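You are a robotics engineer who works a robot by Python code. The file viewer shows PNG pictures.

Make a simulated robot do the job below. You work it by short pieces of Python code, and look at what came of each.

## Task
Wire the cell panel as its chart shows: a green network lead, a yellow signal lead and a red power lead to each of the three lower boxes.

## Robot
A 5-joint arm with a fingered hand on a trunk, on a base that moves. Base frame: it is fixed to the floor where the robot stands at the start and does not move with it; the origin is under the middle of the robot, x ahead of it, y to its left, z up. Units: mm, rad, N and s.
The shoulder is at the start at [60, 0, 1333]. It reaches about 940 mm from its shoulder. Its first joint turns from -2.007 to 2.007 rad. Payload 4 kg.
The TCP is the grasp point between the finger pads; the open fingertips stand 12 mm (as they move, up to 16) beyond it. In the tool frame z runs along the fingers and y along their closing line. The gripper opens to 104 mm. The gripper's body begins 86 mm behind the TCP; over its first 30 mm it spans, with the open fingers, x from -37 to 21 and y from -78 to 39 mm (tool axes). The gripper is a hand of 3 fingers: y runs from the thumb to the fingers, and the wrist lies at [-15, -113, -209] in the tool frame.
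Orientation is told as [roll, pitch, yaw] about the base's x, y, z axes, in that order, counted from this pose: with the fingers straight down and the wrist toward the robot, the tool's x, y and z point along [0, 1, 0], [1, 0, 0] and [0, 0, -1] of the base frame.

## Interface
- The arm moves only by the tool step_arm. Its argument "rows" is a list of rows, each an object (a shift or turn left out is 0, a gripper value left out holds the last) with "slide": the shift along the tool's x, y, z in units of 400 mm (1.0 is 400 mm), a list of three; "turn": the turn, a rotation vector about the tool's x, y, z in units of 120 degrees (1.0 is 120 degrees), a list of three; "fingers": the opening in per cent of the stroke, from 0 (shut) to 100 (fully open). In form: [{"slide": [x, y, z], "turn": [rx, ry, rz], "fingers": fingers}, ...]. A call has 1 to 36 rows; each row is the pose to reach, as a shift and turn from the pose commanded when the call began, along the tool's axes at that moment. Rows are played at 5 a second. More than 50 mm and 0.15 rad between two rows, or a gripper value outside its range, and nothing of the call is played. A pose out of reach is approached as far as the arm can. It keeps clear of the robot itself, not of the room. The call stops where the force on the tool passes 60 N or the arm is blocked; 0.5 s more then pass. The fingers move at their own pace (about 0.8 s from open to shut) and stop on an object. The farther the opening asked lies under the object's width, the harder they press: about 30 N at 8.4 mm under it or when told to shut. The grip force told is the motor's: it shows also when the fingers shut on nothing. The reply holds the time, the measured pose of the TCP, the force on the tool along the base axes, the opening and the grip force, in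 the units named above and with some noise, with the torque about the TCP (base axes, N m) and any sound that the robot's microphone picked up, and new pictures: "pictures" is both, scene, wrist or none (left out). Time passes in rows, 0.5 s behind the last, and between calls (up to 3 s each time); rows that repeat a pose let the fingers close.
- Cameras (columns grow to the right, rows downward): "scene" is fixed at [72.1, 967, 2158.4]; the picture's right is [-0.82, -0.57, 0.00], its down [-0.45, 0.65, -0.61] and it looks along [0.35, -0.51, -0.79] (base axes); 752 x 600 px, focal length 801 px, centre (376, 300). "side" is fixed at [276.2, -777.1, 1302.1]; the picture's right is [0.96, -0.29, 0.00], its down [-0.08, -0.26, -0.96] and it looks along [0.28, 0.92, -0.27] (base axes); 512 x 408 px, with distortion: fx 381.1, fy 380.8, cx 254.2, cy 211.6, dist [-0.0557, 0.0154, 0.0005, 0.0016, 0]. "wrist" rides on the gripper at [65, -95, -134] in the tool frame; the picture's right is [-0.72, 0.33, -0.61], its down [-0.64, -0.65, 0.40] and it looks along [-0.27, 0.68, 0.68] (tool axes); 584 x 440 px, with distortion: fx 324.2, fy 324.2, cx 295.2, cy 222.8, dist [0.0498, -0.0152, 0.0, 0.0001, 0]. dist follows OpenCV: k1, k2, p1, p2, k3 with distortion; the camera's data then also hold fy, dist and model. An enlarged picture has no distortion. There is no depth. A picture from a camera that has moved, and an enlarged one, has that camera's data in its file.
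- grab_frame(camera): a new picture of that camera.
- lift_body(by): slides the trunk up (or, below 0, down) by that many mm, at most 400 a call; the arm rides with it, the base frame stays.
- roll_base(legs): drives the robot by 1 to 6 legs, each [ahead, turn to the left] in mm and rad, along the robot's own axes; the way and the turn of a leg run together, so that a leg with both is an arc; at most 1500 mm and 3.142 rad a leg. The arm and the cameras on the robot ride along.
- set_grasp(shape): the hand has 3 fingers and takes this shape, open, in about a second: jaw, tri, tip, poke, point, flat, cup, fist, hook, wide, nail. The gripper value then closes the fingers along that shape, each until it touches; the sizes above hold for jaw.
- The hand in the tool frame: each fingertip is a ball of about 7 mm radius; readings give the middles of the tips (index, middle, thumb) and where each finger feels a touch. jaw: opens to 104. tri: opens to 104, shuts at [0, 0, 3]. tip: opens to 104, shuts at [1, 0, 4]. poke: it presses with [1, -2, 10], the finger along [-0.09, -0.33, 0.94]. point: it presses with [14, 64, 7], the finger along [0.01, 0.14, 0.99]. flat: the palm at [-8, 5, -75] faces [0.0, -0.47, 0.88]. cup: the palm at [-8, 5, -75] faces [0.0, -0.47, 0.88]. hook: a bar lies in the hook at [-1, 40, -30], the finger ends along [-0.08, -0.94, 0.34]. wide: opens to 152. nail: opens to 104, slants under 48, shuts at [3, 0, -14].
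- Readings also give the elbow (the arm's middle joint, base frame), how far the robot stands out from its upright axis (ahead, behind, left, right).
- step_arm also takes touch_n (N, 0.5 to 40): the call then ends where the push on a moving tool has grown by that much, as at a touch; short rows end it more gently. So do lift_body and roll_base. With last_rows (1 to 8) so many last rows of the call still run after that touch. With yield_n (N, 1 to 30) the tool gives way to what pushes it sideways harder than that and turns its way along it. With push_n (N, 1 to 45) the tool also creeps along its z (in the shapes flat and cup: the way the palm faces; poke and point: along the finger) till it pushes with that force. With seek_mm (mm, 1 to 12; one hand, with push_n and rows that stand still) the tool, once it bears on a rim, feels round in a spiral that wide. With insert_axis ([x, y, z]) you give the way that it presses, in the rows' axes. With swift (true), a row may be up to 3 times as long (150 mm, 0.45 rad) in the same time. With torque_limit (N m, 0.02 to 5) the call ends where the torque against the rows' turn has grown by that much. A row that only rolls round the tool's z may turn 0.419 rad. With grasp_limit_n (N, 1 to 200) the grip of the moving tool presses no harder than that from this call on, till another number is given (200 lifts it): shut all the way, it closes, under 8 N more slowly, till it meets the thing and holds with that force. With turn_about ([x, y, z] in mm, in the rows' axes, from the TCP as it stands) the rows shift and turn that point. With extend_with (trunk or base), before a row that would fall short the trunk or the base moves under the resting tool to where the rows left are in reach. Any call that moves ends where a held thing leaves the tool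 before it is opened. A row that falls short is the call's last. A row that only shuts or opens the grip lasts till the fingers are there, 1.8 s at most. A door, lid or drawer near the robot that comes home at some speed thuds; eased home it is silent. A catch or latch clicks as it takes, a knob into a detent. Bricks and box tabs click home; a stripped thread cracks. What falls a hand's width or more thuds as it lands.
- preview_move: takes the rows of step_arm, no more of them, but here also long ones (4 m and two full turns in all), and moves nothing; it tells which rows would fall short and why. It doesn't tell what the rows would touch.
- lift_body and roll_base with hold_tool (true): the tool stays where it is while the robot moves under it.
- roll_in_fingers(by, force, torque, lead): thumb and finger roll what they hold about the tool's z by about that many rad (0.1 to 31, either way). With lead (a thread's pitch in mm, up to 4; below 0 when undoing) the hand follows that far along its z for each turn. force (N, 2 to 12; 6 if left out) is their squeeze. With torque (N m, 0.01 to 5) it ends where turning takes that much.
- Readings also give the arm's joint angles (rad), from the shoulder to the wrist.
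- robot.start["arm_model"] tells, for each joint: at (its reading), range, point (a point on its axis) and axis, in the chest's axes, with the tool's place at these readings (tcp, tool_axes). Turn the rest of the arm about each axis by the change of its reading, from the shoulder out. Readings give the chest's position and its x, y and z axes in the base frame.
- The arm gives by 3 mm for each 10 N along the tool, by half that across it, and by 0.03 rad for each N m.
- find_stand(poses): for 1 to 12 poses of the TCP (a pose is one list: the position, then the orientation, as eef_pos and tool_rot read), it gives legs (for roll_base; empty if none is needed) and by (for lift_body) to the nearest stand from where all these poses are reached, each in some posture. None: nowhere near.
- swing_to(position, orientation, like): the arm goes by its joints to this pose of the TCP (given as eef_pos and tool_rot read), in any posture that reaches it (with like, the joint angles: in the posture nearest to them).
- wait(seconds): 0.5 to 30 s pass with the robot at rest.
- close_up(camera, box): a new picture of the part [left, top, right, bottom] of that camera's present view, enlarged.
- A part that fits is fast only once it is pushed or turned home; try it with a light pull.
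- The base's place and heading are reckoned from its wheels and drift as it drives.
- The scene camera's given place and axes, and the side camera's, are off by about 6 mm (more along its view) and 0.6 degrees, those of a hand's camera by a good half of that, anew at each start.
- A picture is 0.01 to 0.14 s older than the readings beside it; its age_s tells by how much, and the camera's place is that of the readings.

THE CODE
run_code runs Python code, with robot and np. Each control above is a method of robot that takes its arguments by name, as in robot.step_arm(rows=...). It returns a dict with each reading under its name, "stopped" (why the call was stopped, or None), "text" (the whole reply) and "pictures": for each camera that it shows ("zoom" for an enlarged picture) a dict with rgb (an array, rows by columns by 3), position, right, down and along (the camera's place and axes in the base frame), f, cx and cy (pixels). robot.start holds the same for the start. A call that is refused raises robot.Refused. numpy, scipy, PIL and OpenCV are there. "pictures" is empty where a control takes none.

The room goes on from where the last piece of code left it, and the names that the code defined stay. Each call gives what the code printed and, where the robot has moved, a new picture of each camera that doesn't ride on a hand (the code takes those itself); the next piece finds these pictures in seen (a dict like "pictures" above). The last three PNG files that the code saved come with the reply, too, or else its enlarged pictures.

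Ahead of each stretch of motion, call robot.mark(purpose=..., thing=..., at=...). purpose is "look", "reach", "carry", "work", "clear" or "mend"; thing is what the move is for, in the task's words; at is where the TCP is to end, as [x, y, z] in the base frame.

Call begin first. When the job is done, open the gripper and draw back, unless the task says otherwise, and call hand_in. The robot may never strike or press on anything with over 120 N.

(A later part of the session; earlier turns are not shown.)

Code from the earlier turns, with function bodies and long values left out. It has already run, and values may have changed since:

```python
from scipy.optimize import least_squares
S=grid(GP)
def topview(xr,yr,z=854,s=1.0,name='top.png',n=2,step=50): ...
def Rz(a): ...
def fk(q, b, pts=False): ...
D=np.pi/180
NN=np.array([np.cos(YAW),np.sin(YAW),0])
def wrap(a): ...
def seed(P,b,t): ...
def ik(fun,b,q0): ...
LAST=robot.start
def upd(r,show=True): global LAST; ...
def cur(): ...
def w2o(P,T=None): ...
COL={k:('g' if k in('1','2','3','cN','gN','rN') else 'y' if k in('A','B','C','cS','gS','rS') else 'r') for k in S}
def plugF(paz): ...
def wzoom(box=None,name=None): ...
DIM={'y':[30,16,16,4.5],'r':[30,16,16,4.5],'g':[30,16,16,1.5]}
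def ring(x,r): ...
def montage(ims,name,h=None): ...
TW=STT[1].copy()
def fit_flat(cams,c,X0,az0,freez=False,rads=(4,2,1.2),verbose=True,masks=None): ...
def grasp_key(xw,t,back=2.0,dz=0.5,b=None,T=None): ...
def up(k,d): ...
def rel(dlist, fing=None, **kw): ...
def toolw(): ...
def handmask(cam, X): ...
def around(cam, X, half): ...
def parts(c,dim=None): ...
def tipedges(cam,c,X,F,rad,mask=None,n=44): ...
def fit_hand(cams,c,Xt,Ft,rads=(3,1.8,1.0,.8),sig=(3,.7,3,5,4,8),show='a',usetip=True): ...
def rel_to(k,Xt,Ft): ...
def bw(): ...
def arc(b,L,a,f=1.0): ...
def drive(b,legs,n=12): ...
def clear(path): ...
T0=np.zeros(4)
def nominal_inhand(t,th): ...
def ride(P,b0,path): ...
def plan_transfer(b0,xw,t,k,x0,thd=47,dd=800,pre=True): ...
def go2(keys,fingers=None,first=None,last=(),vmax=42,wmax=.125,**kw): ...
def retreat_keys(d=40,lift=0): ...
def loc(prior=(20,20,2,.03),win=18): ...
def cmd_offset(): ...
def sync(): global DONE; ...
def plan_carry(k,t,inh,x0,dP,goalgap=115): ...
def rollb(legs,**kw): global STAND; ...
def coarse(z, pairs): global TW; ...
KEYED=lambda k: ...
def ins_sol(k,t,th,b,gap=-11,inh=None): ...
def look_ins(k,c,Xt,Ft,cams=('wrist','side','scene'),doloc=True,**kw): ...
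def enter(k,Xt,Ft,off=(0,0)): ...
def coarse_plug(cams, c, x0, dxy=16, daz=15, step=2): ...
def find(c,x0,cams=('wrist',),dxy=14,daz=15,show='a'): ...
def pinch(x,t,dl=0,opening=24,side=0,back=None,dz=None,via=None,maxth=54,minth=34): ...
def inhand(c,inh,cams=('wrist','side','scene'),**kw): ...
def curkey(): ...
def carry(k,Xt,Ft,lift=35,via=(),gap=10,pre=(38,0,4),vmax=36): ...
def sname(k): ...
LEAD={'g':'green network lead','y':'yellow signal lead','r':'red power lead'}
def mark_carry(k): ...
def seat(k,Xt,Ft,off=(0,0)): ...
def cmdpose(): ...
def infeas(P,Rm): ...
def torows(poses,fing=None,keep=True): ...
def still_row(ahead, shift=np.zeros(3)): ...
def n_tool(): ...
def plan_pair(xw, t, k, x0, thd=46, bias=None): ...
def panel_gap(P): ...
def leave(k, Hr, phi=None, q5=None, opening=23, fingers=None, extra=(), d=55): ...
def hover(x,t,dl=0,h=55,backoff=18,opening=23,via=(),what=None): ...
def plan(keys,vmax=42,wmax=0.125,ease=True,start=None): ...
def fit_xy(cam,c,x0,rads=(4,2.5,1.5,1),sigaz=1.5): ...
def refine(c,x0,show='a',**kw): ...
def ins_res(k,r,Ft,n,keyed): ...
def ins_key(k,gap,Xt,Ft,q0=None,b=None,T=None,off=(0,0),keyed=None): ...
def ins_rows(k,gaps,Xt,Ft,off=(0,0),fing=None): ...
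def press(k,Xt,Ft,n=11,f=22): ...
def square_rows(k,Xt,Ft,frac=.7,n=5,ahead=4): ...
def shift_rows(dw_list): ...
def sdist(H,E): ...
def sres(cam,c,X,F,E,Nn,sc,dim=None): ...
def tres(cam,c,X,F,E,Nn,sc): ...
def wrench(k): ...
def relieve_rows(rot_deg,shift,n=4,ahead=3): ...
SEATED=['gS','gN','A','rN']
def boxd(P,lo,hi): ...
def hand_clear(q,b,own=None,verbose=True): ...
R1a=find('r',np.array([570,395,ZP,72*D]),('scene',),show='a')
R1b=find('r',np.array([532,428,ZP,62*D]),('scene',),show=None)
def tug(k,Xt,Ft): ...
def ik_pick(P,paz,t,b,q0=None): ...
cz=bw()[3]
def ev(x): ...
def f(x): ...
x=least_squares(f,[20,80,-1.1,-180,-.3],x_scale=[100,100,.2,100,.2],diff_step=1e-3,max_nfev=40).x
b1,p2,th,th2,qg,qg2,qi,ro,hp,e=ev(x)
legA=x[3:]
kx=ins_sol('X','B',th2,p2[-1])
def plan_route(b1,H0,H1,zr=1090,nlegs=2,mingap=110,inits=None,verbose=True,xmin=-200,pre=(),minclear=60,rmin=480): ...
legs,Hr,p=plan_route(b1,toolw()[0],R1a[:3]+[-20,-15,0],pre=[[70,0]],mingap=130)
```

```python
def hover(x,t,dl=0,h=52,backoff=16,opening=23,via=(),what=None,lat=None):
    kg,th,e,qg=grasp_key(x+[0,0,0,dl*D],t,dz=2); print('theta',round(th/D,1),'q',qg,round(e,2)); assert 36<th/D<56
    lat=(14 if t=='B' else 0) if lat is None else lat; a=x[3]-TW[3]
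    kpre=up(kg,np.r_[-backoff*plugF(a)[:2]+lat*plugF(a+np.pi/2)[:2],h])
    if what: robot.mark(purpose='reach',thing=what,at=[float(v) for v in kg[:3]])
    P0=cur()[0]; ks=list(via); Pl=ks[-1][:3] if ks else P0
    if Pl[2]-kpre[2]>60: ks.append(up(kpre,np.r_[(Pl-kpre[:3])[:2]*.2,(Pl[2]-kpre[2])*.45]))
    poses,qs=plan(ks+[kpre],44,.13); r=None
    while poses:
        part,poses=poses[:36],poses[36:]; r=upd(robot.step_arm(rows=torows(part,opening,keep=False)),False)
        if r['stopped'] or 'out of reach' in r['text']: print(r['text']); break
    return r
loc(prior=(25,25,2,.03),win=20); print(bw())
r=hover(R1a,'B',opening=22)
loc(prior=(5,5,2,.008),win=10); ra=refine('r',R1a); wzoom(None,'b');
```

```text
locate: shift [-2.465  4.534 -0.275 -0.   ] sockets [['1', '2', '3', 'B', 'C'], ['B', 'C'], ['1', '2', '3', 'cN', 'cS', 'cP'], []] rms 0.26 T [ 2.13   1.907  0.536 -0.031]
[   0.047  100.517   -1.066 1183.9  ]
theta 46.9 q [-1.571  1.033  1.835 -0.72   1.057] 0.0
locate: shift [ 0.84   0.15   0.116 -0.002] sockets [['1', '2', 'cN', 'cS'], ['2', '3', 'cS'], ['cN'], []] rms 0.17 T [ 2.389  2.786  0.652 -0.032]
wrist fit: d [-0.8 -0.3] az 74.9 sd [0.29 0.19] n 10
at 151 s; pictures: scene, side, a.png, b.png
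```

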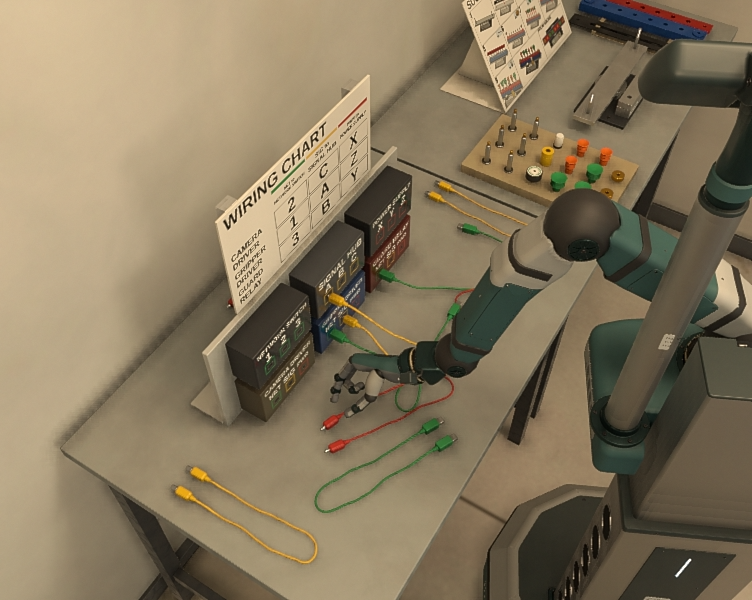

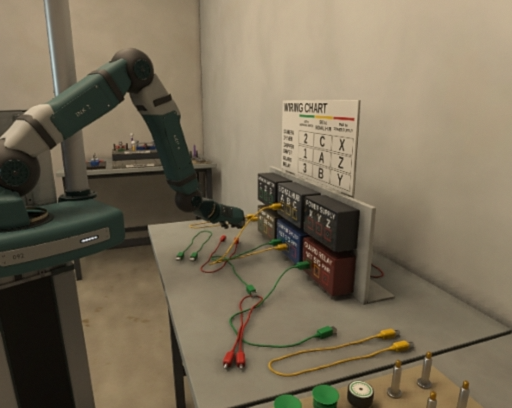

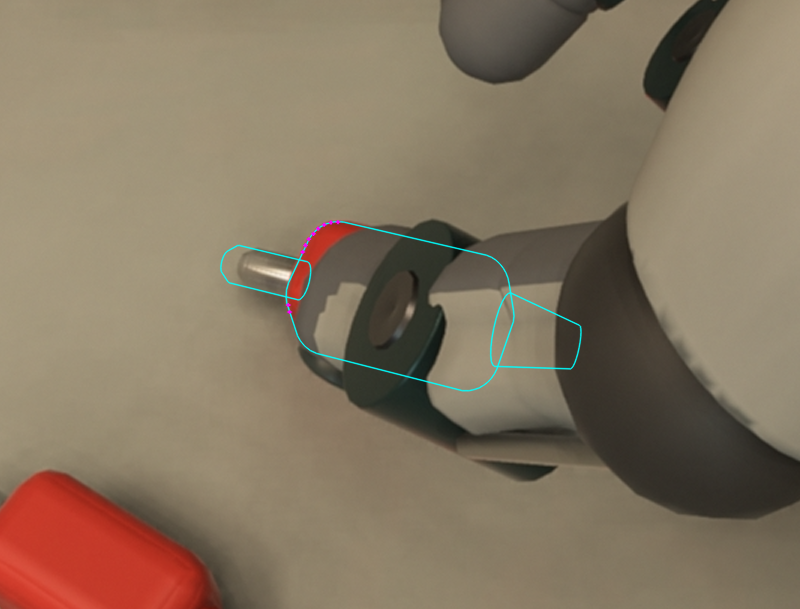

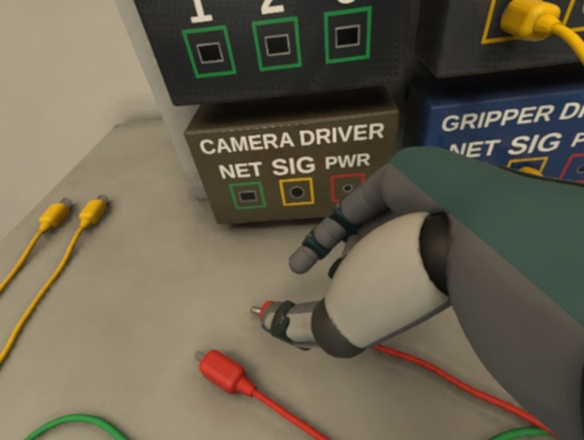

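```python
_parts=parts
def parts(c,dim=None):
    body,boot,tip=_parts(c,dim)
    if c=='r': L=DIM['r'][0]/2; tip=np.r_[ring(L,2.6),ring(L+7.6,2.6),ring(L+9,1.9),ring(L+9.6,.8)]
    return body,boot,tip
inh=pinch(ra,'B',opening=23,side=-0.5,back=3)
Xt,Ft=inhand('r',inh,cams=('wrist','scene'))
```

```text
theta 46.4
down: F [-0.4, 0.2, 3.6] touch [[-5.9, 19.6, 11.3], None, [-5.5, -21.8, 10.5]] err [-1.6  1.9  2.1] None
shut: F [0.2, -0.3, 3.1] gf 9.4 w 9.2 touch [[-2.6, 9.6, 8.3], None, [-1.1, -12.6, 6.1]] [[0.6, 12.0, 4.7], [-8.5, -3.2, -47.4], [0.6, -16.2, 2.3]]
in hand [ 2.49 -1.8   7.08] d roll,yaw,pitch [-1.5 -3.8  0.2] sd [0.29 0.43 0.62] [1.9 0.8 1.2] shift [0.1 0.1] n [(47, 21), (54, 17)] p_tool [0.684 0.069 0.726] tip [20.5  0.  26.3]
at 153 s; pictures: scene, side, a.png
```

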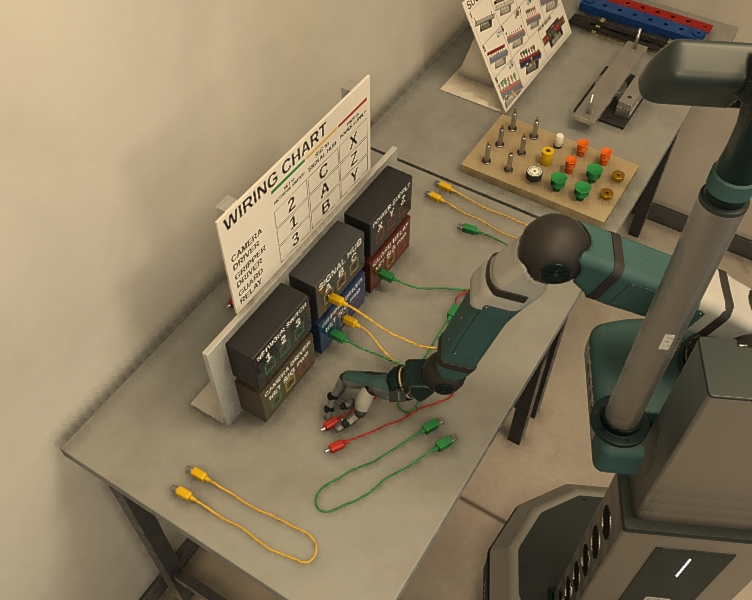

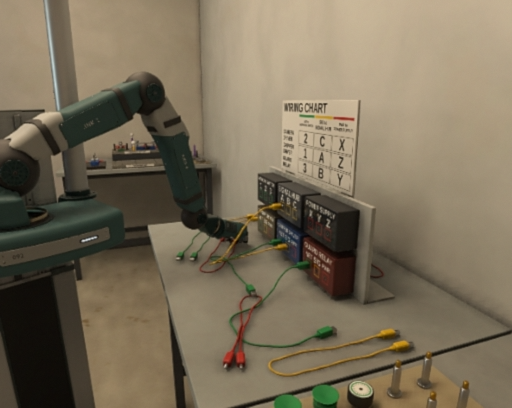

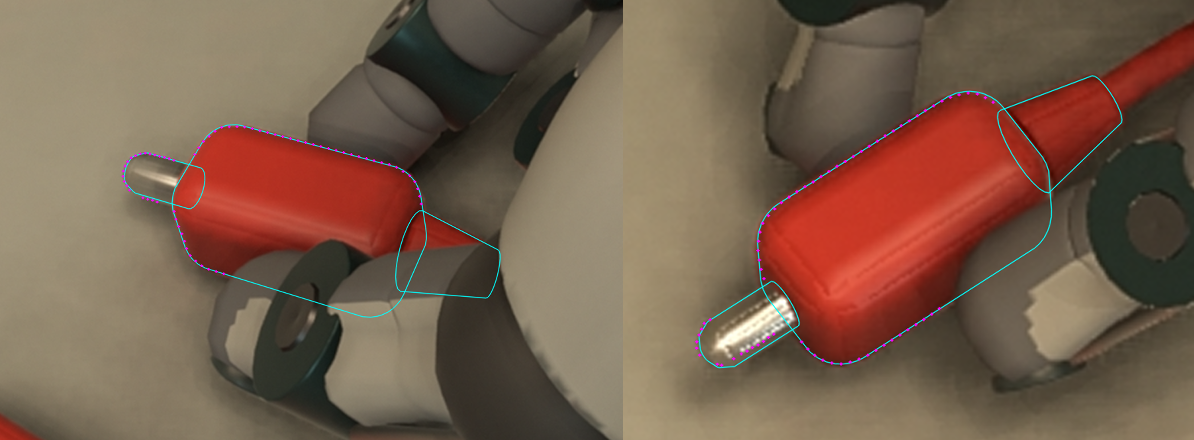

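```python
b1=bw(); Ph=toolw()[0]+[-25,0,0]
def f(x):
    p2=drive(b1,[x]); kg2,th2,e3,qg2=grasp_key(R1b,'B',b=p2[-1],T=T0); hp=ride(Ph,b1,p2)
    return np.r_[(th2/D-45.5)/1,(hp[-1]-[545,365,0])[:2]/30,max(0,abs(qg2[0])-1.8)*50]
legA=least_squares(f,legA,x_scale=[100,.2],diff_step=1e-3).x; print(legA)
mark_carry('cP'); k0=curkey()
r=go2([up(k0,[-2,0,24]),up(k0,[-25,0,62])],vmax=30); assert r['grip_width']>5
r=rollb([legA])
assert not r['stopped']
loc(prior=(15,15,2,.02),win=16); print(bw(),toolw()[0],'R1b theta',grasp_key(R1b,'B')[1]/D)
Xt,Ft=inhand('r',(Xt,Ft),cams=('wrist','scene')); ki,qi,e,ro=ins_key('cP',-11,Xt,Ft); print(qi,e,ro/D,hand_clear(qi,bw())); wzoom(None,'b');
```

```text
[-195.852   -0.36 ]
t 154.0 stop None P [526.2, 404.8, 923.4] rot [0.811, -0.002, -0.209] F [0.2, -0.1, -0.1] M [-0.01, 0.01, 0.02] w 11.3 gf 13.7
    ['touch: [[2.8, 6.3, 3.9], -, [0.2, -10.2, 3.1]]', "joints allow a turn about the tool's z of: [0.0, 0.0]", 'stops so far: 3']
t 156.0 stop None P [535.6, 375.4, 924.4] rot [0.811, -0.004, -0.567] F [-0.6, 0.5, -0.9] M [0.0, -0.02, -0.01] w 11.8 gf 13.3
    ['touch: [[2.8, 7.1, 4.1], -, [4.1, -9.2, 2.0]]', 'stops so far: 3']
planned [ -61.255  286.353   -1.429 1183.9  ] got [ -60.986  280.475   -1.427 1182.5  ] err [ 0.269 -5.878  0.002 -1.4  ]
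locate: shift [ 0.206 -4.391 -0.854 -0.003] sockets [['1', '2', '3', 'cN', 'cS', 'cP'], ['B', 'cP'], ['cN', 'cS', 'cP'], ['cP']] rms 0.27 T [ 1.47  -0.281 -0.202 -0.035]
[ -61.062  277.599   -1.43  1182.5  ] [549.985 355.984 924.198] R1b theta 47.11893784621297
in hand [ 5.24 -1.47  6.79] d roll,yaw,pitch [ 3.6  1.8 -2.9] sd [0.29 0.47 0.67] [2.7 0.9 1.3] shift [-0.3 -0.3] n [(44, 24), (53, 29)] p_tool [0.721 0.038 0.692] tip [24.3 -0.5 25.1]
[-1.572  1.009  1.504  0.012  2.179] 2.2737367544323206e-13 51.27219592951563 {'table': (14, 10), 'boxes': (13, 5), 'gN': (9, 9)}
at 156 s; pictures: scene, side, a.png, b.png
```

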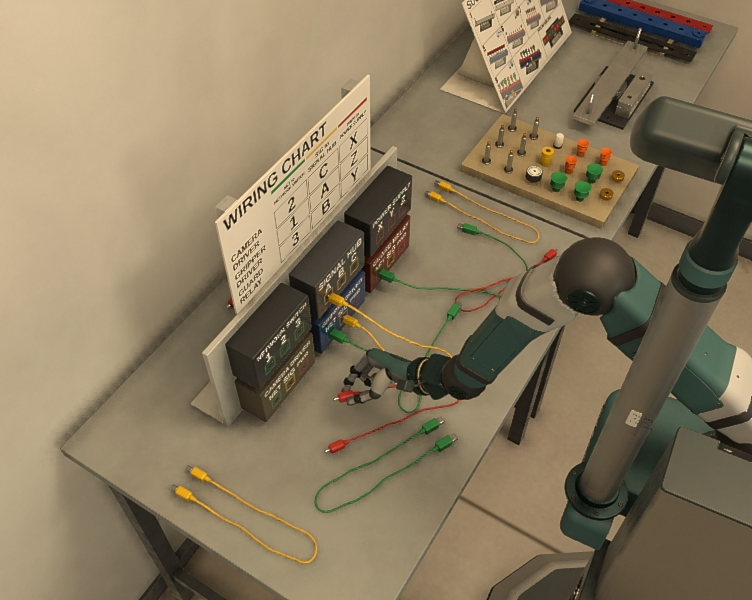

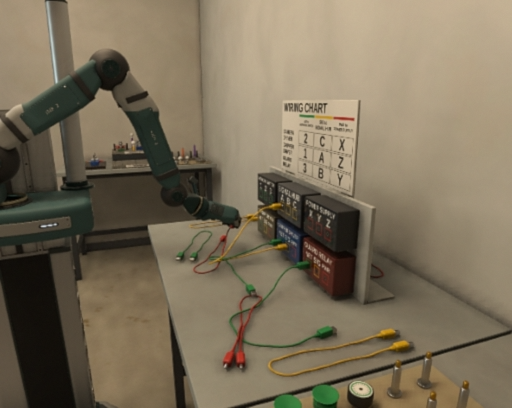

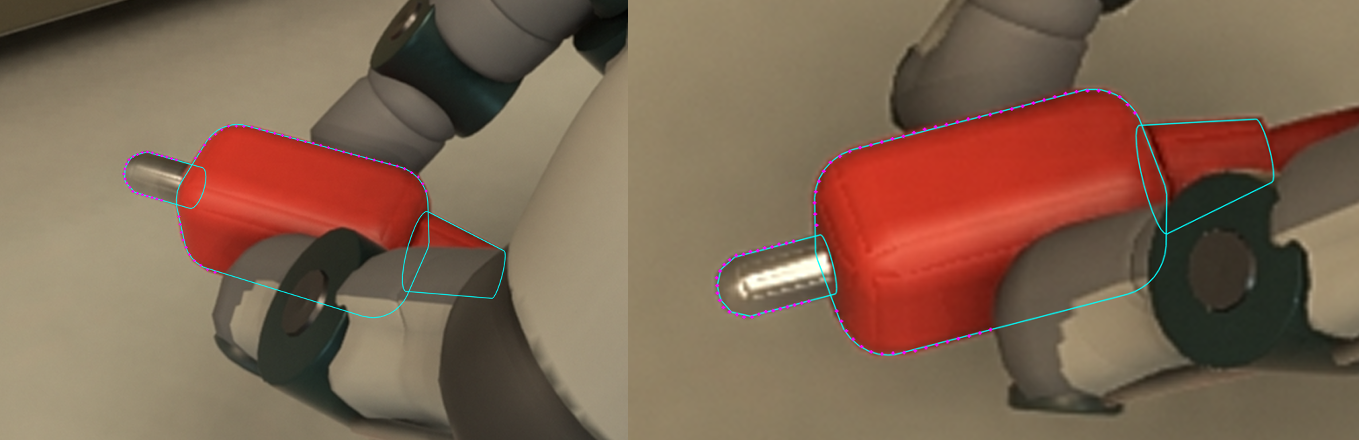

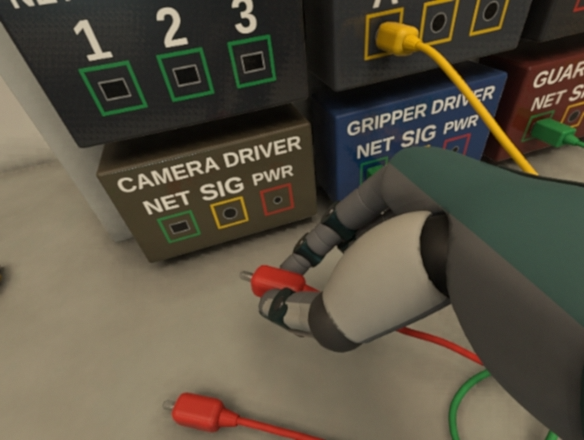

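```python
BETA=0.02; WK=np.array([20,16,18.])
def ins_res(k,r,Ft,n,keyed):
    p=r@Ft[:,0]-BETA*r[:,1]; l=np.array([-n[1],n[0],0])
    return np.array([WK[0]*(p@l),(WK[1] if keyed else 20)*p[2],(WK[2] if keyed else 0)*(r@Ft[:,1])[2],20*min(0,p@n)])
def enter(k,Xt,Ft,off=(0,0)):
    o=2.2 if COL[k]=='r' else 0
    d=-rel_to(k,Xt,Ft)[0]; gaps=[g-o for g in(12,8,4.5,2,.5,-1,-2.5,-4,-5.5) if g-o<d-2]
    r=upd(robot.step_arm(rows=ins_rows(k,gaps,Xt,Ft,off),touch_n=3.5),False)
    print('enter: stop',bool(r['stopped']),'F',r['force'],'gf',r['grasp_force'],[l for l in r['text'].split('\n') if l.startswith(('heard','out of'))]); return rel_to(k,Xt,Ft)-[o,0,0]
def press(k,Xt,Ft,n=10,f=22,lean=1.3):
    Pw,Rw=toolw(); p=Rw@Ft[:,0]; y=Rw[:,1]; y=y-NN*(y@NN)
    lat=(p-NN*(p@NN)-BETA*y)*26*.75-lean*y
    sh=Rz(-TW[3])@lat
    rows=[still_row(8,sh*min(1,(i+1)/4)) for i in range(4)]; rows+=[rows[-1]]*(n-4)
    r=upd(robot.step_arm(rows=rows,push_n=f,insert_axis=n_tool()),False)
    snap='snap' in r['text'] or 'click' in r['text']
    print('press: stop',r['stopped'],'gf',r['grasp_force'],'w',r['grip_width'],[l for l in r['text'].split('\n') if l.startswith(('heard','out of'))]); wrench(k); return snap,rel_to(k,Xt,Ft)
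def seat(k,Xt,Ft,off=(0,0),need=1.0):
    robot.mark(purpose='work',thing=f'press the plug of the {LEAD[COL[k]]} home in the {sname(k)} and check it with a light pull',at=[float(v) for v in w2o(S[k]-18*NN)])
    v=enter(k,Xt,Ft,off)
    if v[0]<need: print('NOT ENTERED'); return False
    snap,v=press(k,Xt,Ft)
    if not snap: print('NO SNAP'); return False
    f,v=tug(k,Xt,Ft); SEATED.append(k); return f
r=carry('cP',Xt,Ft,lift=0,pre=(40,0,10),gap=8)
Xt,Ft=look_ins('cP','r',Xt,Ft)
```

```text
q [-1.576  0.97   1.582 -0.014  2.2  ] e 0.0 0.0 roll 51.9
t 160.2 stop None P [612.8, 362.6, 895.1] rot [0.783, 0.869, -1.462] F [-0.8, 0.1, -0.2] M [-0.03, -0.02, -0.01] w 11.8 gf 13.8
    ['touch: [[1.7, 6.5, 3.8], -, [2.1, -8.7, 2.6]]', "joints allow a turn about the tool's z of: [0.0, 0.0]", 'stops so far: 3']
locate: shift [ 0.036  0.243 -1.297 -0.   ] sockets [[], [], ['cN', 'cS', 'cP'], []] rms 0.04 T [ 1.499 -0.024 -1.498 -0.035]
in hand [ 3.29 -1.98  6.42] d roll,yaw,pitch [-0.4  2.4  2.7] sd [0.2  0.34 0.48] [1.9 0.5 0.4] shift [-0.3 -0.1 -0.1 -0.4] n [(45, 19), (28, 20), (34, 22)] p_tool [ 0.689 -0.005  0.725] tip [21.5 -2.1 25.6]
tip vs cP: depth -9.6 left 5.2 up -0.8 | yaw 2.9 pitch up -0.8 roll 51.7
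at 160 s; pictures: scene, side
```

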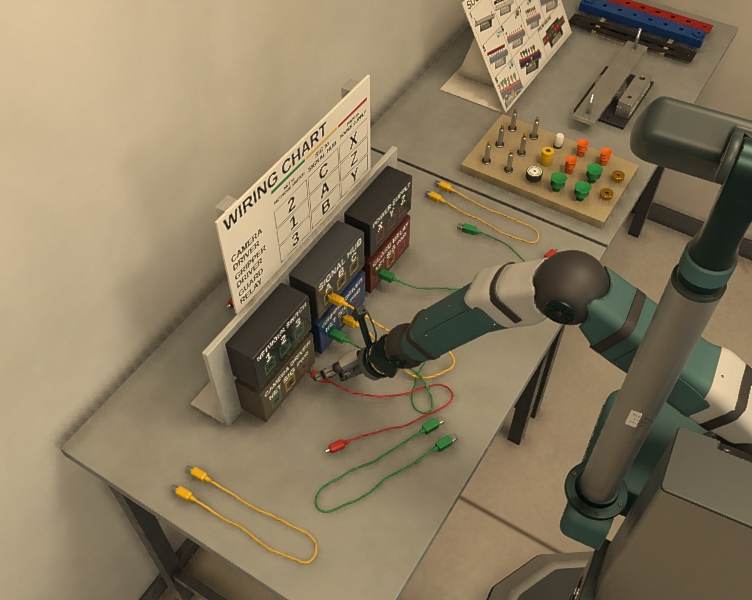

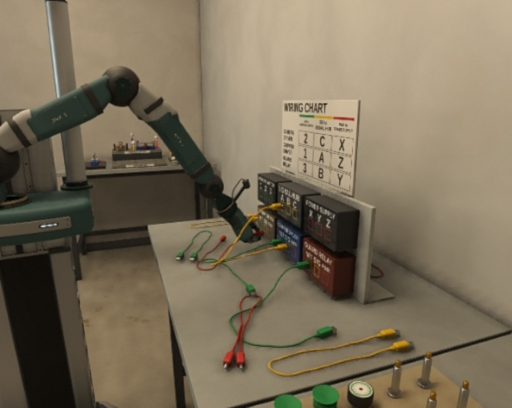

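View /workdir/runs/start0/a.png

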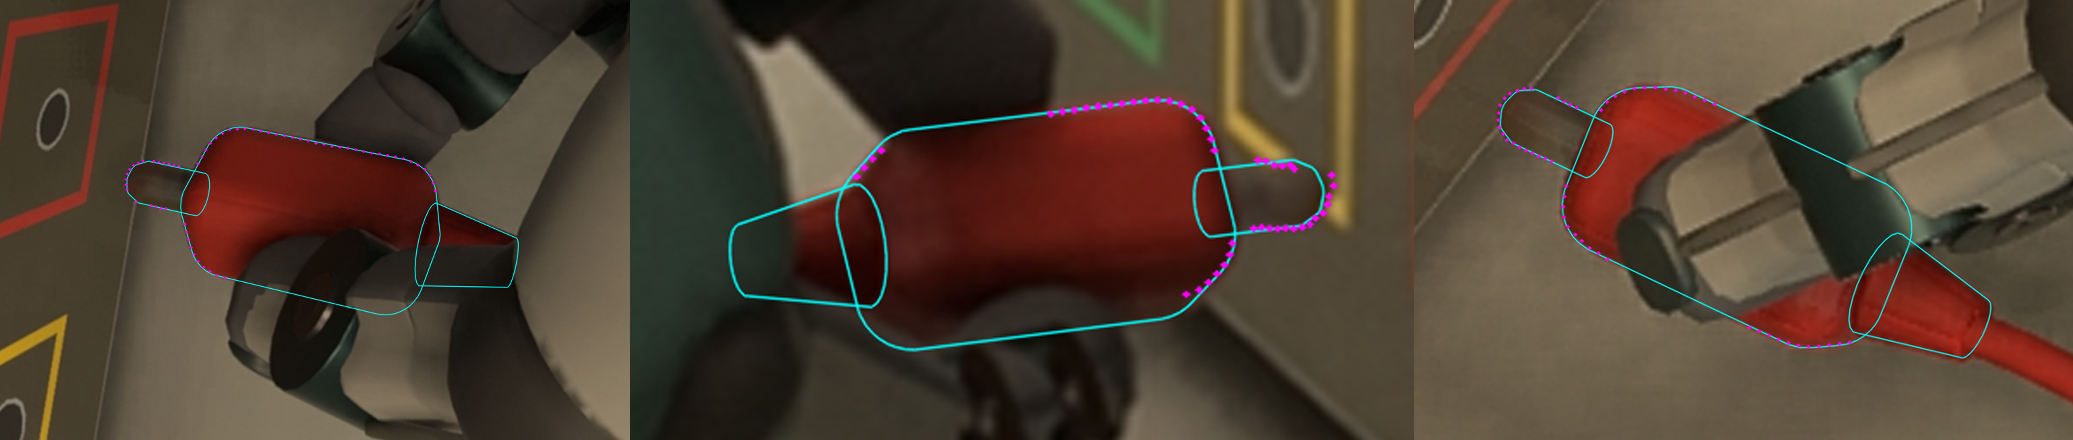

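```python
ok=seat('cP',Xt,Ft); print(ok)
Xt2,Ft2=look_ins('cP','r',Xt,Ft,usetip=False,sig=(3,1.2,3,4,5,5))
```

```text
tip vs cP: depth -9.6 left 5.2 up -0.8 | yaw 2.9 pitch up -0.8 roll 51.7
enter: stop True F [0.5, 0.0, 0.2] gf 25.4 []
tip vs cP: depth 5.3 left -0.3 up -1.1 | yaw -0.4 pitch up -1.0 roll 53.7
press: stop None gf 29.9 w 10.4 ['heard: snap']
wrench at socket: F [-20.7  -1.2   1.6] M [ 0.094  0.126 -0.1  ]
tip vs cP: depth 14.3 left -0.7 up -0.0 | yaw -0.5 pitch up -1.5 roll 53.7
tug: pull 1.2 F [1.2, 0.1, -3.0] stop None ['mean force: [0.89, 0.03, -2.21]']
tip vs cP: depth 11.4 left -0.8 up -1.9 | yaw -0.4 pitch up -1.0 roll 53.6
1.204159230612017
locate: shift [ 1.619 -0.104  2.503  0.   ] sockets [[], [], ['3', 'cN', 'cS'], []] rms 0.25 T [ 3.134 -0.162  1.005 -0.035]
in hand [ 1.42 -1.64  5.91] d roll,yaw,pitch [-3.2  1.5  0.3] sd [0.23 0.37 0.52] [1.5 0.7 0.6] shift [-0.4 -0.1 -0.3 -0.1] n [(44, 0), (32, 0), (32, 0)] p_tool [ 0.685 -0.031  0.728] tip [19.5 -2.5 25.1]
tip vs cP: depth 11.4 left 0.2 up 0.3 | yaw 0.8 pitch up -0.0 roll 50.5
at 166 s; pictures: scene, side
```

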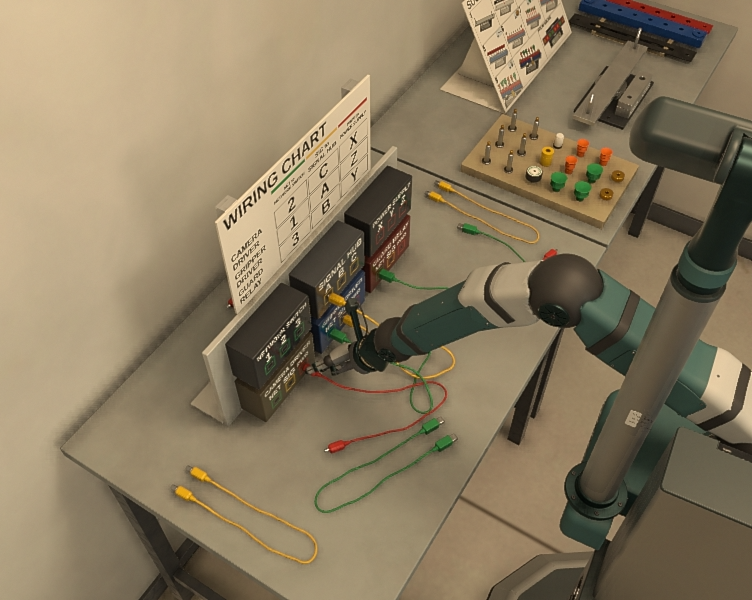

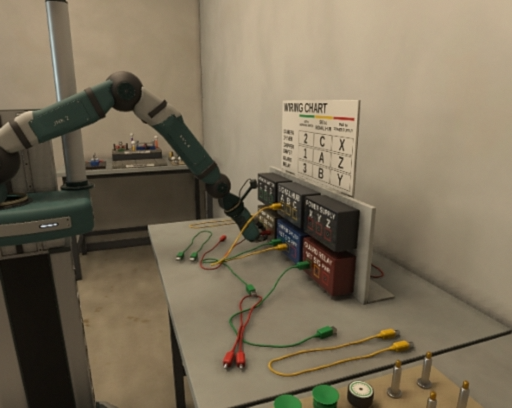

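```python
_montage=montage
def montage(ims,name,h=None):
    h=h or max(i.shape[0] for i in ims); w=sum(i.shape[1]*h/i.shape[0] for i in ims)
    _montage(ims,name,int(h*min(1,1750/w)))
def tug(k,Xt,Ft):
    Pc,Rc=cmdpose(); Pm=cur()[0]; dv=Rz(TW[3])@(Pm-Pc); tot=NN*(dv@NN-4.2)+(dv-NN*(dv@NN))*.5
    rows=shift_rows([tot*.45,tot*.85,tot,tot,tot])
    r=upd(robot.step_arm(rows=rows),False)
    f=np.array(r['force'])@(Rz(-TW[3])@NN)
    print('tug: pull',f.round(1),'F',r['force'],'stop',r['stopped'],[l for l in r['text'].split('\n') if l.startswith(('heard','mean','out of'))]); return f,rel_to(k,Xt,Ft)
def hoverkey(x,t,dl=0,h=52,backoff=None,b=None):
    kg,th,e,qg=grasp_key(x+[0,0,0,dl*D],t,dz=2); print('theta',round(th/D,1),'q',qg,round(e,2)); assert 36<th/D<56
    backoff=(32 if t=='B' else 16) if backoff is None else backoff
    return up(kg,np.r_[-backoff*plugF(x[3]-TW[3])[:2],h])
def leave_to(k,kpre,via=(),opening=23,d=55,what=None):
    robot.mark(purpose='clear',thing=f'plug in the {sname(k)}',at=[float(v) for v in retreat_keys(d,8)[1][:3]])
    poses,qs=plan(retreat_keys(d,8)+list(via)+[kpre],44,.13)
    rows=[dict(still_row(0),fingers=float(opening))]+torows(poses,opening,keep=False)
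    assert len(rows)<=36,len(rows)
    r=upd(robot.step_arm(rows=rows),False); print(r['stopped'],r['force'],[l for l in r['text'].split('\n') if l.startswith(('heard','out of'))]); return r
R1b=find('r',R1b,('scene',),show=None)
kpre=hoverkey(R1b,'B'); k0=curkey()
r=leave_to('cP',kpre,via=[np.r_[w2o([545,360,965]),(k0[3]+kpre[3])/2,(k0[4]+kpre[4])/2]],opening=24)
loc(prior=(5,5,2,.008),win=10); rb=refine('r',R1b); wzoom(None,'b');
```

```text
r [530.931 428.478 858.62 ] az 56.7 med 0.03 rms 0.07 [71]
   score 0.92 moved [-0.1  0.7]
theta 60.7 q [-1.708  1.112  1.928 -1.067  1.245] 0.0
Traceback (most recent call last):
  File "code95", line 23, in <module>
    kpre=hoverkey(R1b,'B'); k0=curkey()
  File "code95", line 13, in hoverkey
    kg,th,e,qg=grasp_key(x+[0,0,0,dl*D],t,dz=2); print('theta',round(th/D,1),'q',qg,round(e,2)); assert 36<th/D<56
                                                                                                        ^^^^^^^^^^
AssertionError
at 166 s; pictures: 728_zoom.png
```

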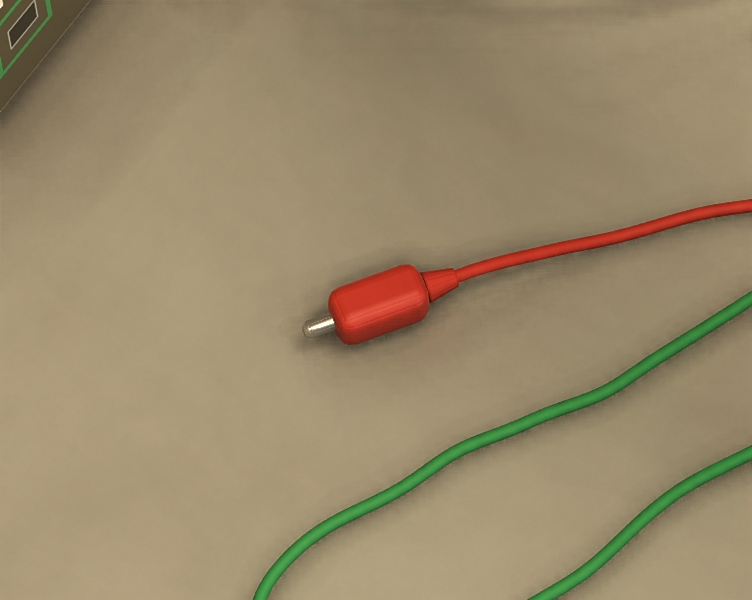

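```python
kpre=hoverkey(R1b,'B',dl=4.5); k0=curkey()
r=leave_to('cP',kpre,via=[np.r_[w2o([545,360,965]),(k0[3]+kpre[3])/2,(k0[4]+kpre[4])/2]],opening=24)
loc(prior=(5,5,2,.008),win=10); rb=refine('r',R1b); wzoom(None,'b');
_=topview((330,700),(-60,560),z=853,s=2,n=2,name='c.png')
```

```text
theta 48.1 q [-1.708  1.014  1.928 -0.808  1.076] 0.0
None [0.0, -0.2, -0.1] []
locate: shift [ 0.19   0.039 -0.324 -0.   ] sockets [['1', '2', '3', 'cN', 'cS'], ['3', 'cS', 'gP'], [], []] rms 0.61 T [ 3.255 -0.055  0.681 -0.035]
wrist fit: d [-0.7 -0.5] az 56.8 sd [0.1  0.12] n 54
at 170 s; pictures: scene, side, a.png, b.png, c.png
```

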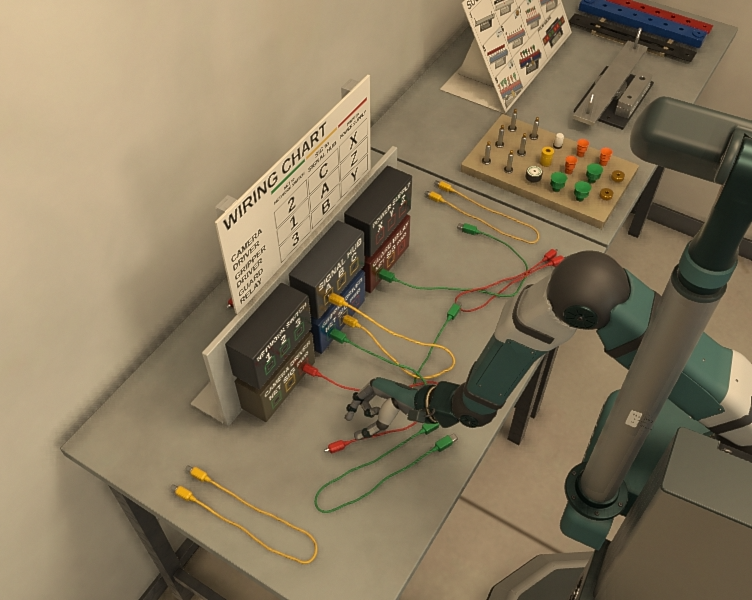

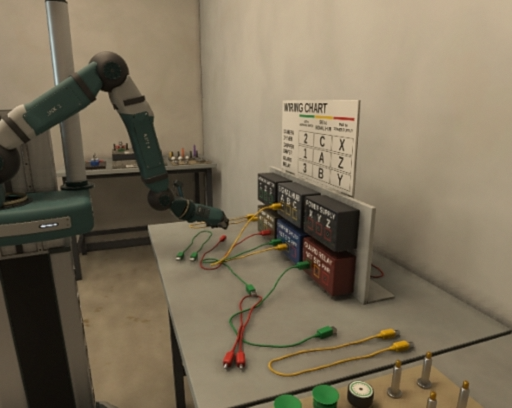

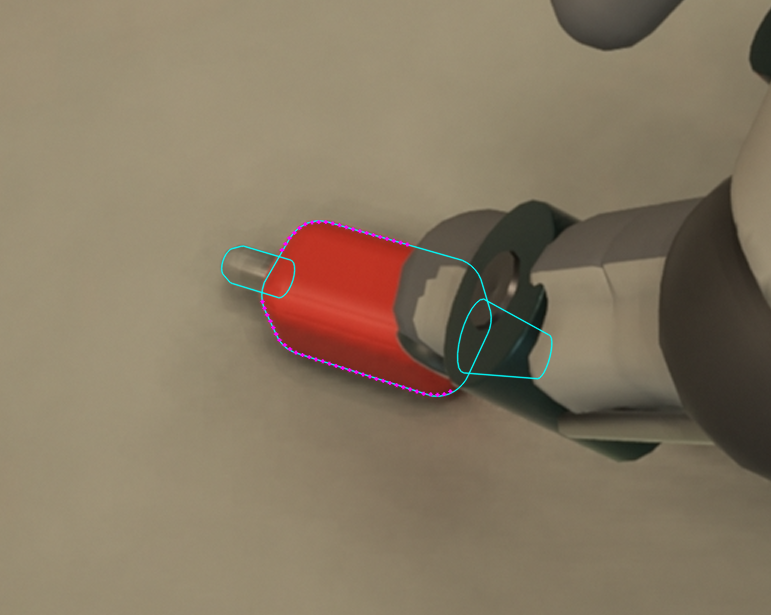

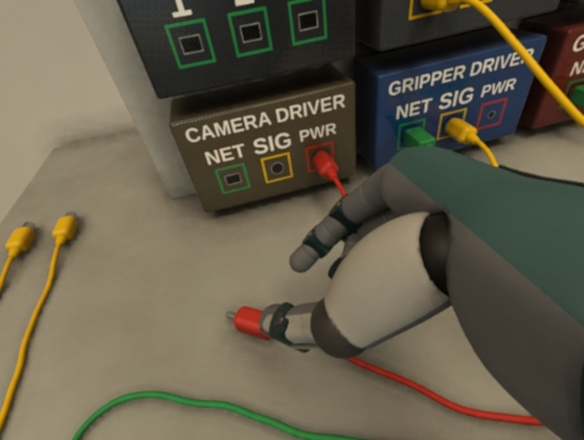

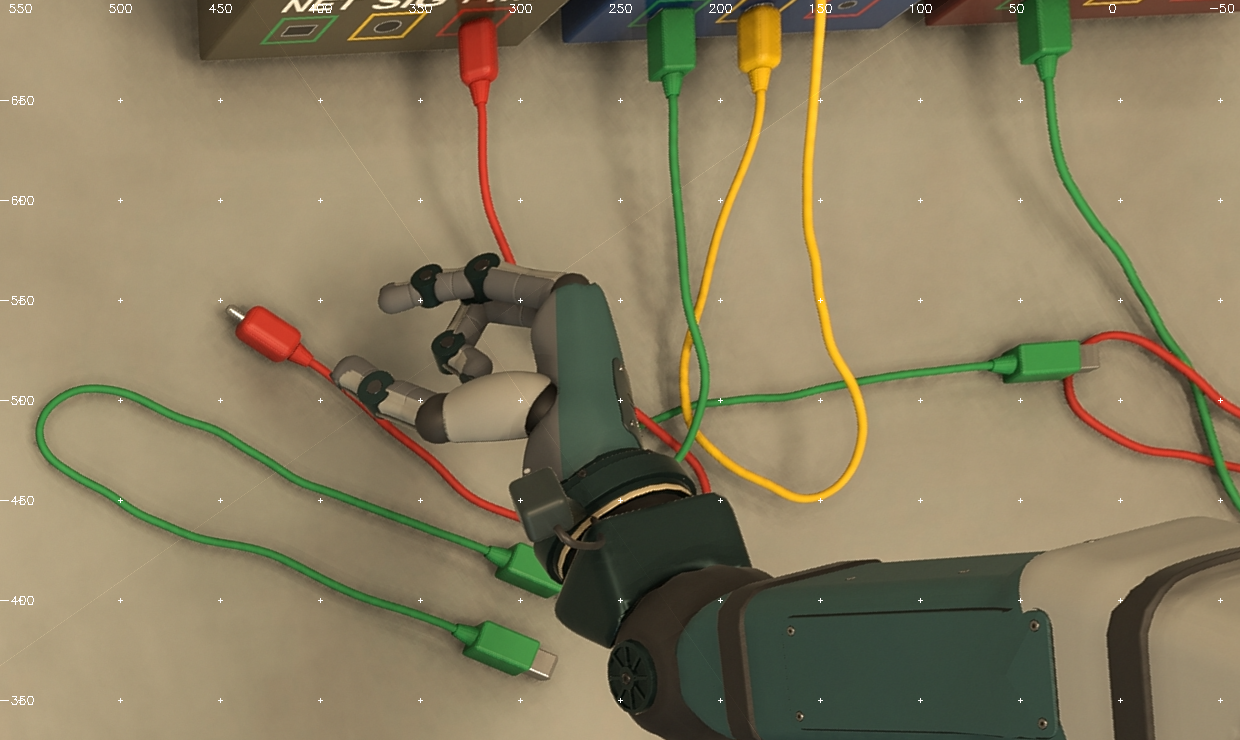

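```python
robot.mark(purpose='reach',thing='left red power lead, second plug',at=[float(v) for v in w2o(rb[:3])])
inh=pinch(rb,'B',dl=4.5,opening=24,back=3,dz=2.3)
Xt,Ft=inhand('r',inh,cams=('wrist','scene'),show='b')
assert LAST['grip_width']>5
ki=ins_key('X',8,Xt,Ft)[0]; k0=curkey(); mix=lambda t:k0[3:]+(ki[3:]-k0[3:])*t
mark_carry('X')
r=carry('X',Xt,Ft,lift=30,via=[np.r_[w2o([490,330,970]),mix(.25)],np.r_[w2o([478,190,1030]),mix(.6)],np.r_[w2o([520,85,1030]),mix(.85)]],gap=8,pre=(45,0,6))
Xt,Ft=look_ins('X','r',Xt,Ft)
```

```text
theta 47.9
down: F [0.1, -0.6, 0.6] touch None err [ 2.5  1.1 -0.5] None
shut: F [0.2, -0.3, -0.5] gf 30.1 w 10.7 touch [[0.7, 9.3, 4.3], None, [-0.1, -8.0, 1.8]] [[0.8, 13.4, 3.6], [-8.8, -3.5, -50.5], [-0.2, -10.5, 2.6]]
in hand [-0.19  0.82  6.47] d roll,yaw,pitch [-1.2  2.1 -0.6] sd [0.3  0.47 0.68] [2.2 0.9 1.5] shift [0.6 0.5] n [(42, 22), (49, 21)] p_tool [0.676 0.004 0.737] tip [17.7  0.9 25.9]
q [-1.167  0.776  1.545  0.168  1.78 ] e 0.0 0.0 roll 34.0
t 177.8 stop None P [636.4, 87.5, 1012.9] rot [0.822, 0.615, -1.506] F [0.1, 0.1, -0.1] M [0.02, -0.02, -0.03] w 10.6 gf 30.0
    ['touch: [[1.0, 8.7, 4.1], -, [3.1, -7.1, 2.3]]', "joints allow a turn about the tool's z of: [0.0, -0.524]", 'stops so far: 3']
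locate: shift [-1.259  0.705 -0.322  0.002] sockets [['Y', 'Z', 'rP'], ['Z', 'rP'], ['X', 'Y', 'gP'], ['gP']] rms 0.44 T [ 2.125 -0.565  0.359 -0.033]
in hand [1.97 0.64 6.58] d roll,yaw,pitch [ 5.7 -7.3 -0.6] sd [0.22 0.36 0.51] [2.4 0.6 0.5] shift [ 0.1 -0.2 -0.5 -0.4] n [(29, 11), (26, 14), (19, 19)] p_tool [0.676 0.131 0.725] tip [19.8  4.1 25.7]
tip vs X: depth -9.1 left -3.0 up 1.3 | yaw -7.1 pitch up -4.3 roll 39.7
at 178 s; pictures: scene, side, b.png, a.png
```

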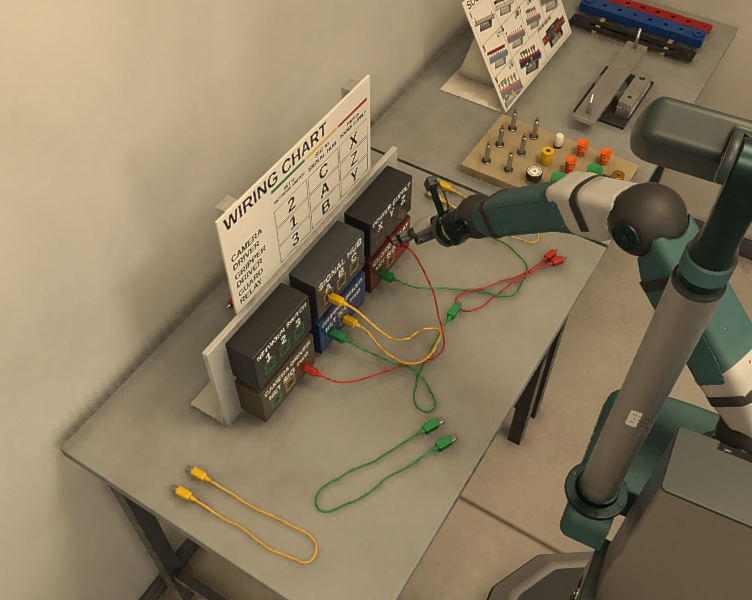

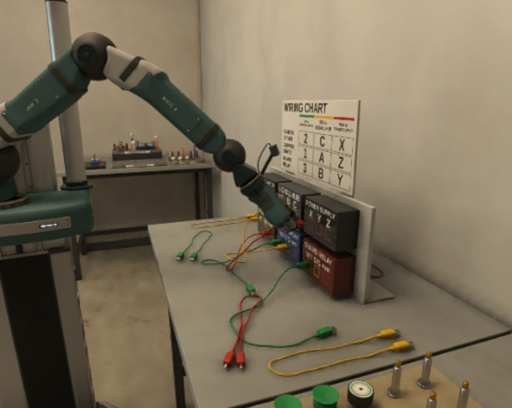

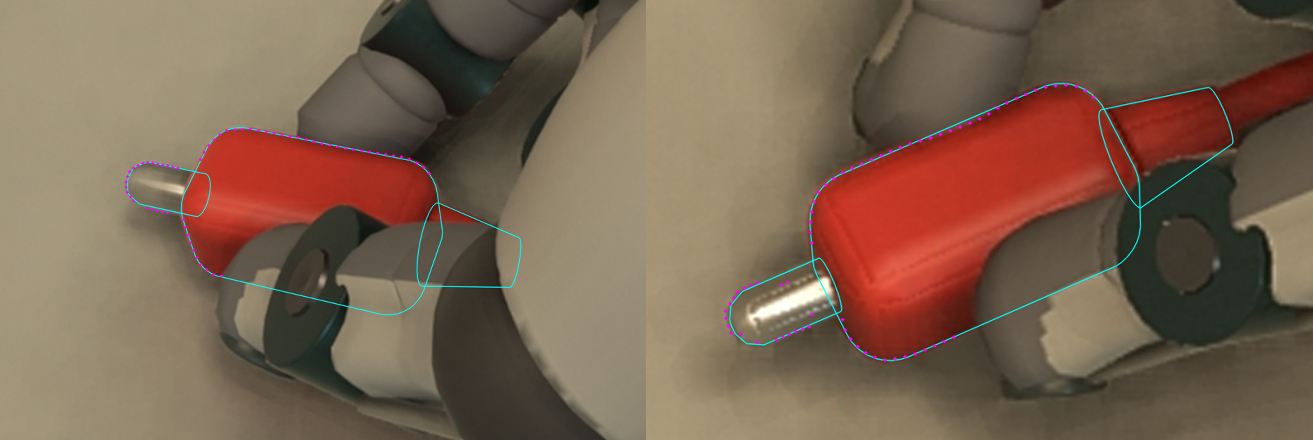

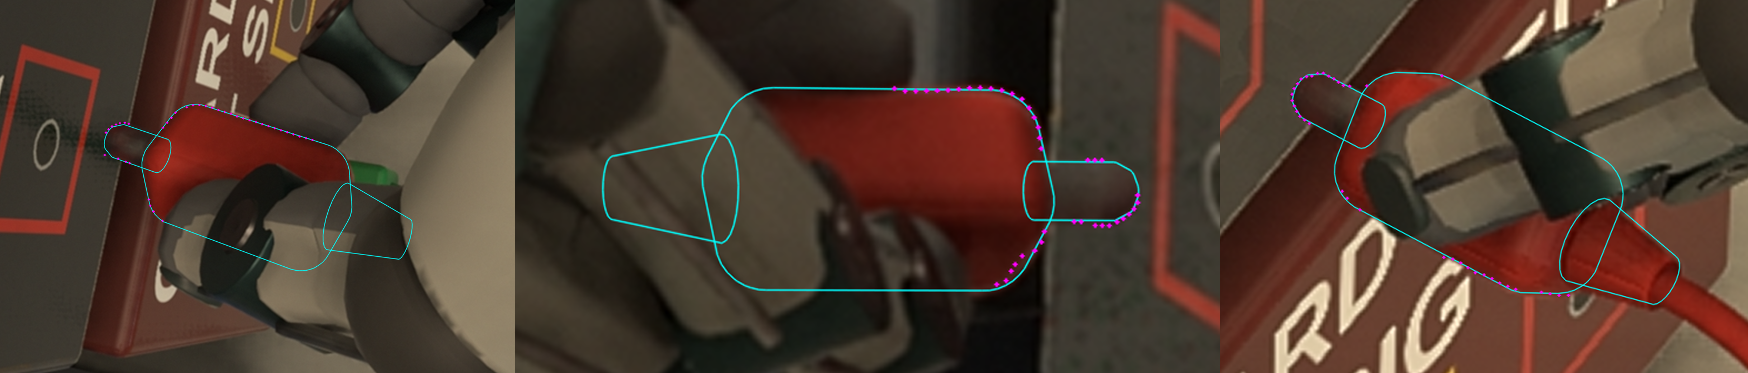

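```python
def realign(k,c,Xt,Ft,gap=4,cams=('wrist','side','scene')):
    ki,qi,e,ro=ins_key(k,gap,Xt,Ft); print('realign e',round(e,2),'roll',round(ro/D),hand_clear(ins_key(k,-11,Xt,Ft)[1],bw(),own=k))
    go2([ki],vmax=15,wmax=.08); return look_ins(k,c,Xt,Ft,cams=cams)
Xt,Ft=realign('X','r',Xt,Ft)
v=rel_to('X',Xt,Ft)
def skew(Ft):
    Rw=toolw()[1]; p=Rw@Ft[:,0]-BETA*Rw[:,1]; return np.arcsin(np.linalg.norm(np.cross(p/np.linalg.norm(p),NN)))/D
print(skew(Ft))
if skew(Ft)<3 and np.hypot(v[1],v[2])<3.5:
    ok=seat('X',Xt,Ft); print(ok)
    Xt2,Ft2=look_ins('X','r',Xt,Ft,usetip=False,sig=(3,1.2,3,4,5,5))
```

```text
realign e 0.0 roll 33 {'boxes': (10, 5)}
t 179.4 stop None P [641.2, 86.4, 1009.1] rot [0.883, 0.493, -1.364] F [0.0, 0.6, -0.1] M [-0.02, -0.02, -0.01] w 10.2 gf 29.9
    ['touch: [[0.8, 9.3, 4.0], -, [-1.2, -6.9, 2.2]]', "joints allow a turn about the tool's z of: [0.175, -0.175]", 'stops so far: 3']
locate: shift [ 0.699 -0.271 -0.603 -0.001] sockets [['Y', 'Z'], ['Y', 'Z'], ['X', 'Y', 'gP'], []] rms 1.84 T [ 2.78  -0.491 -0.244 -0.034]
in hand [-1.57  0.63  6.18] d roll,yaw,pitch [-3.5 16.1  5. ] sd [0.26 0.37 0.5 ] [3.2 0.8 0.7] shift [-0.1 -0.6 -0.3 -0. ] n [(34, 12), (15, 17), (19, 27)] p_tool [ 0.618 -0.152  0.771] tip [14.7 -3.4 26.5]
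tip vs X: depth -7.1 left 6.6 up -1.4 | yaw 15.2 pitch up 3.5 roll 29.8
tip vs X: depth -7.1 left 6.6 up -1.4 | yaw 15.2 pitch up 3.5 roll 29.8
16.72978800481421
at 180 s; pictures: scene, side, a.png
```

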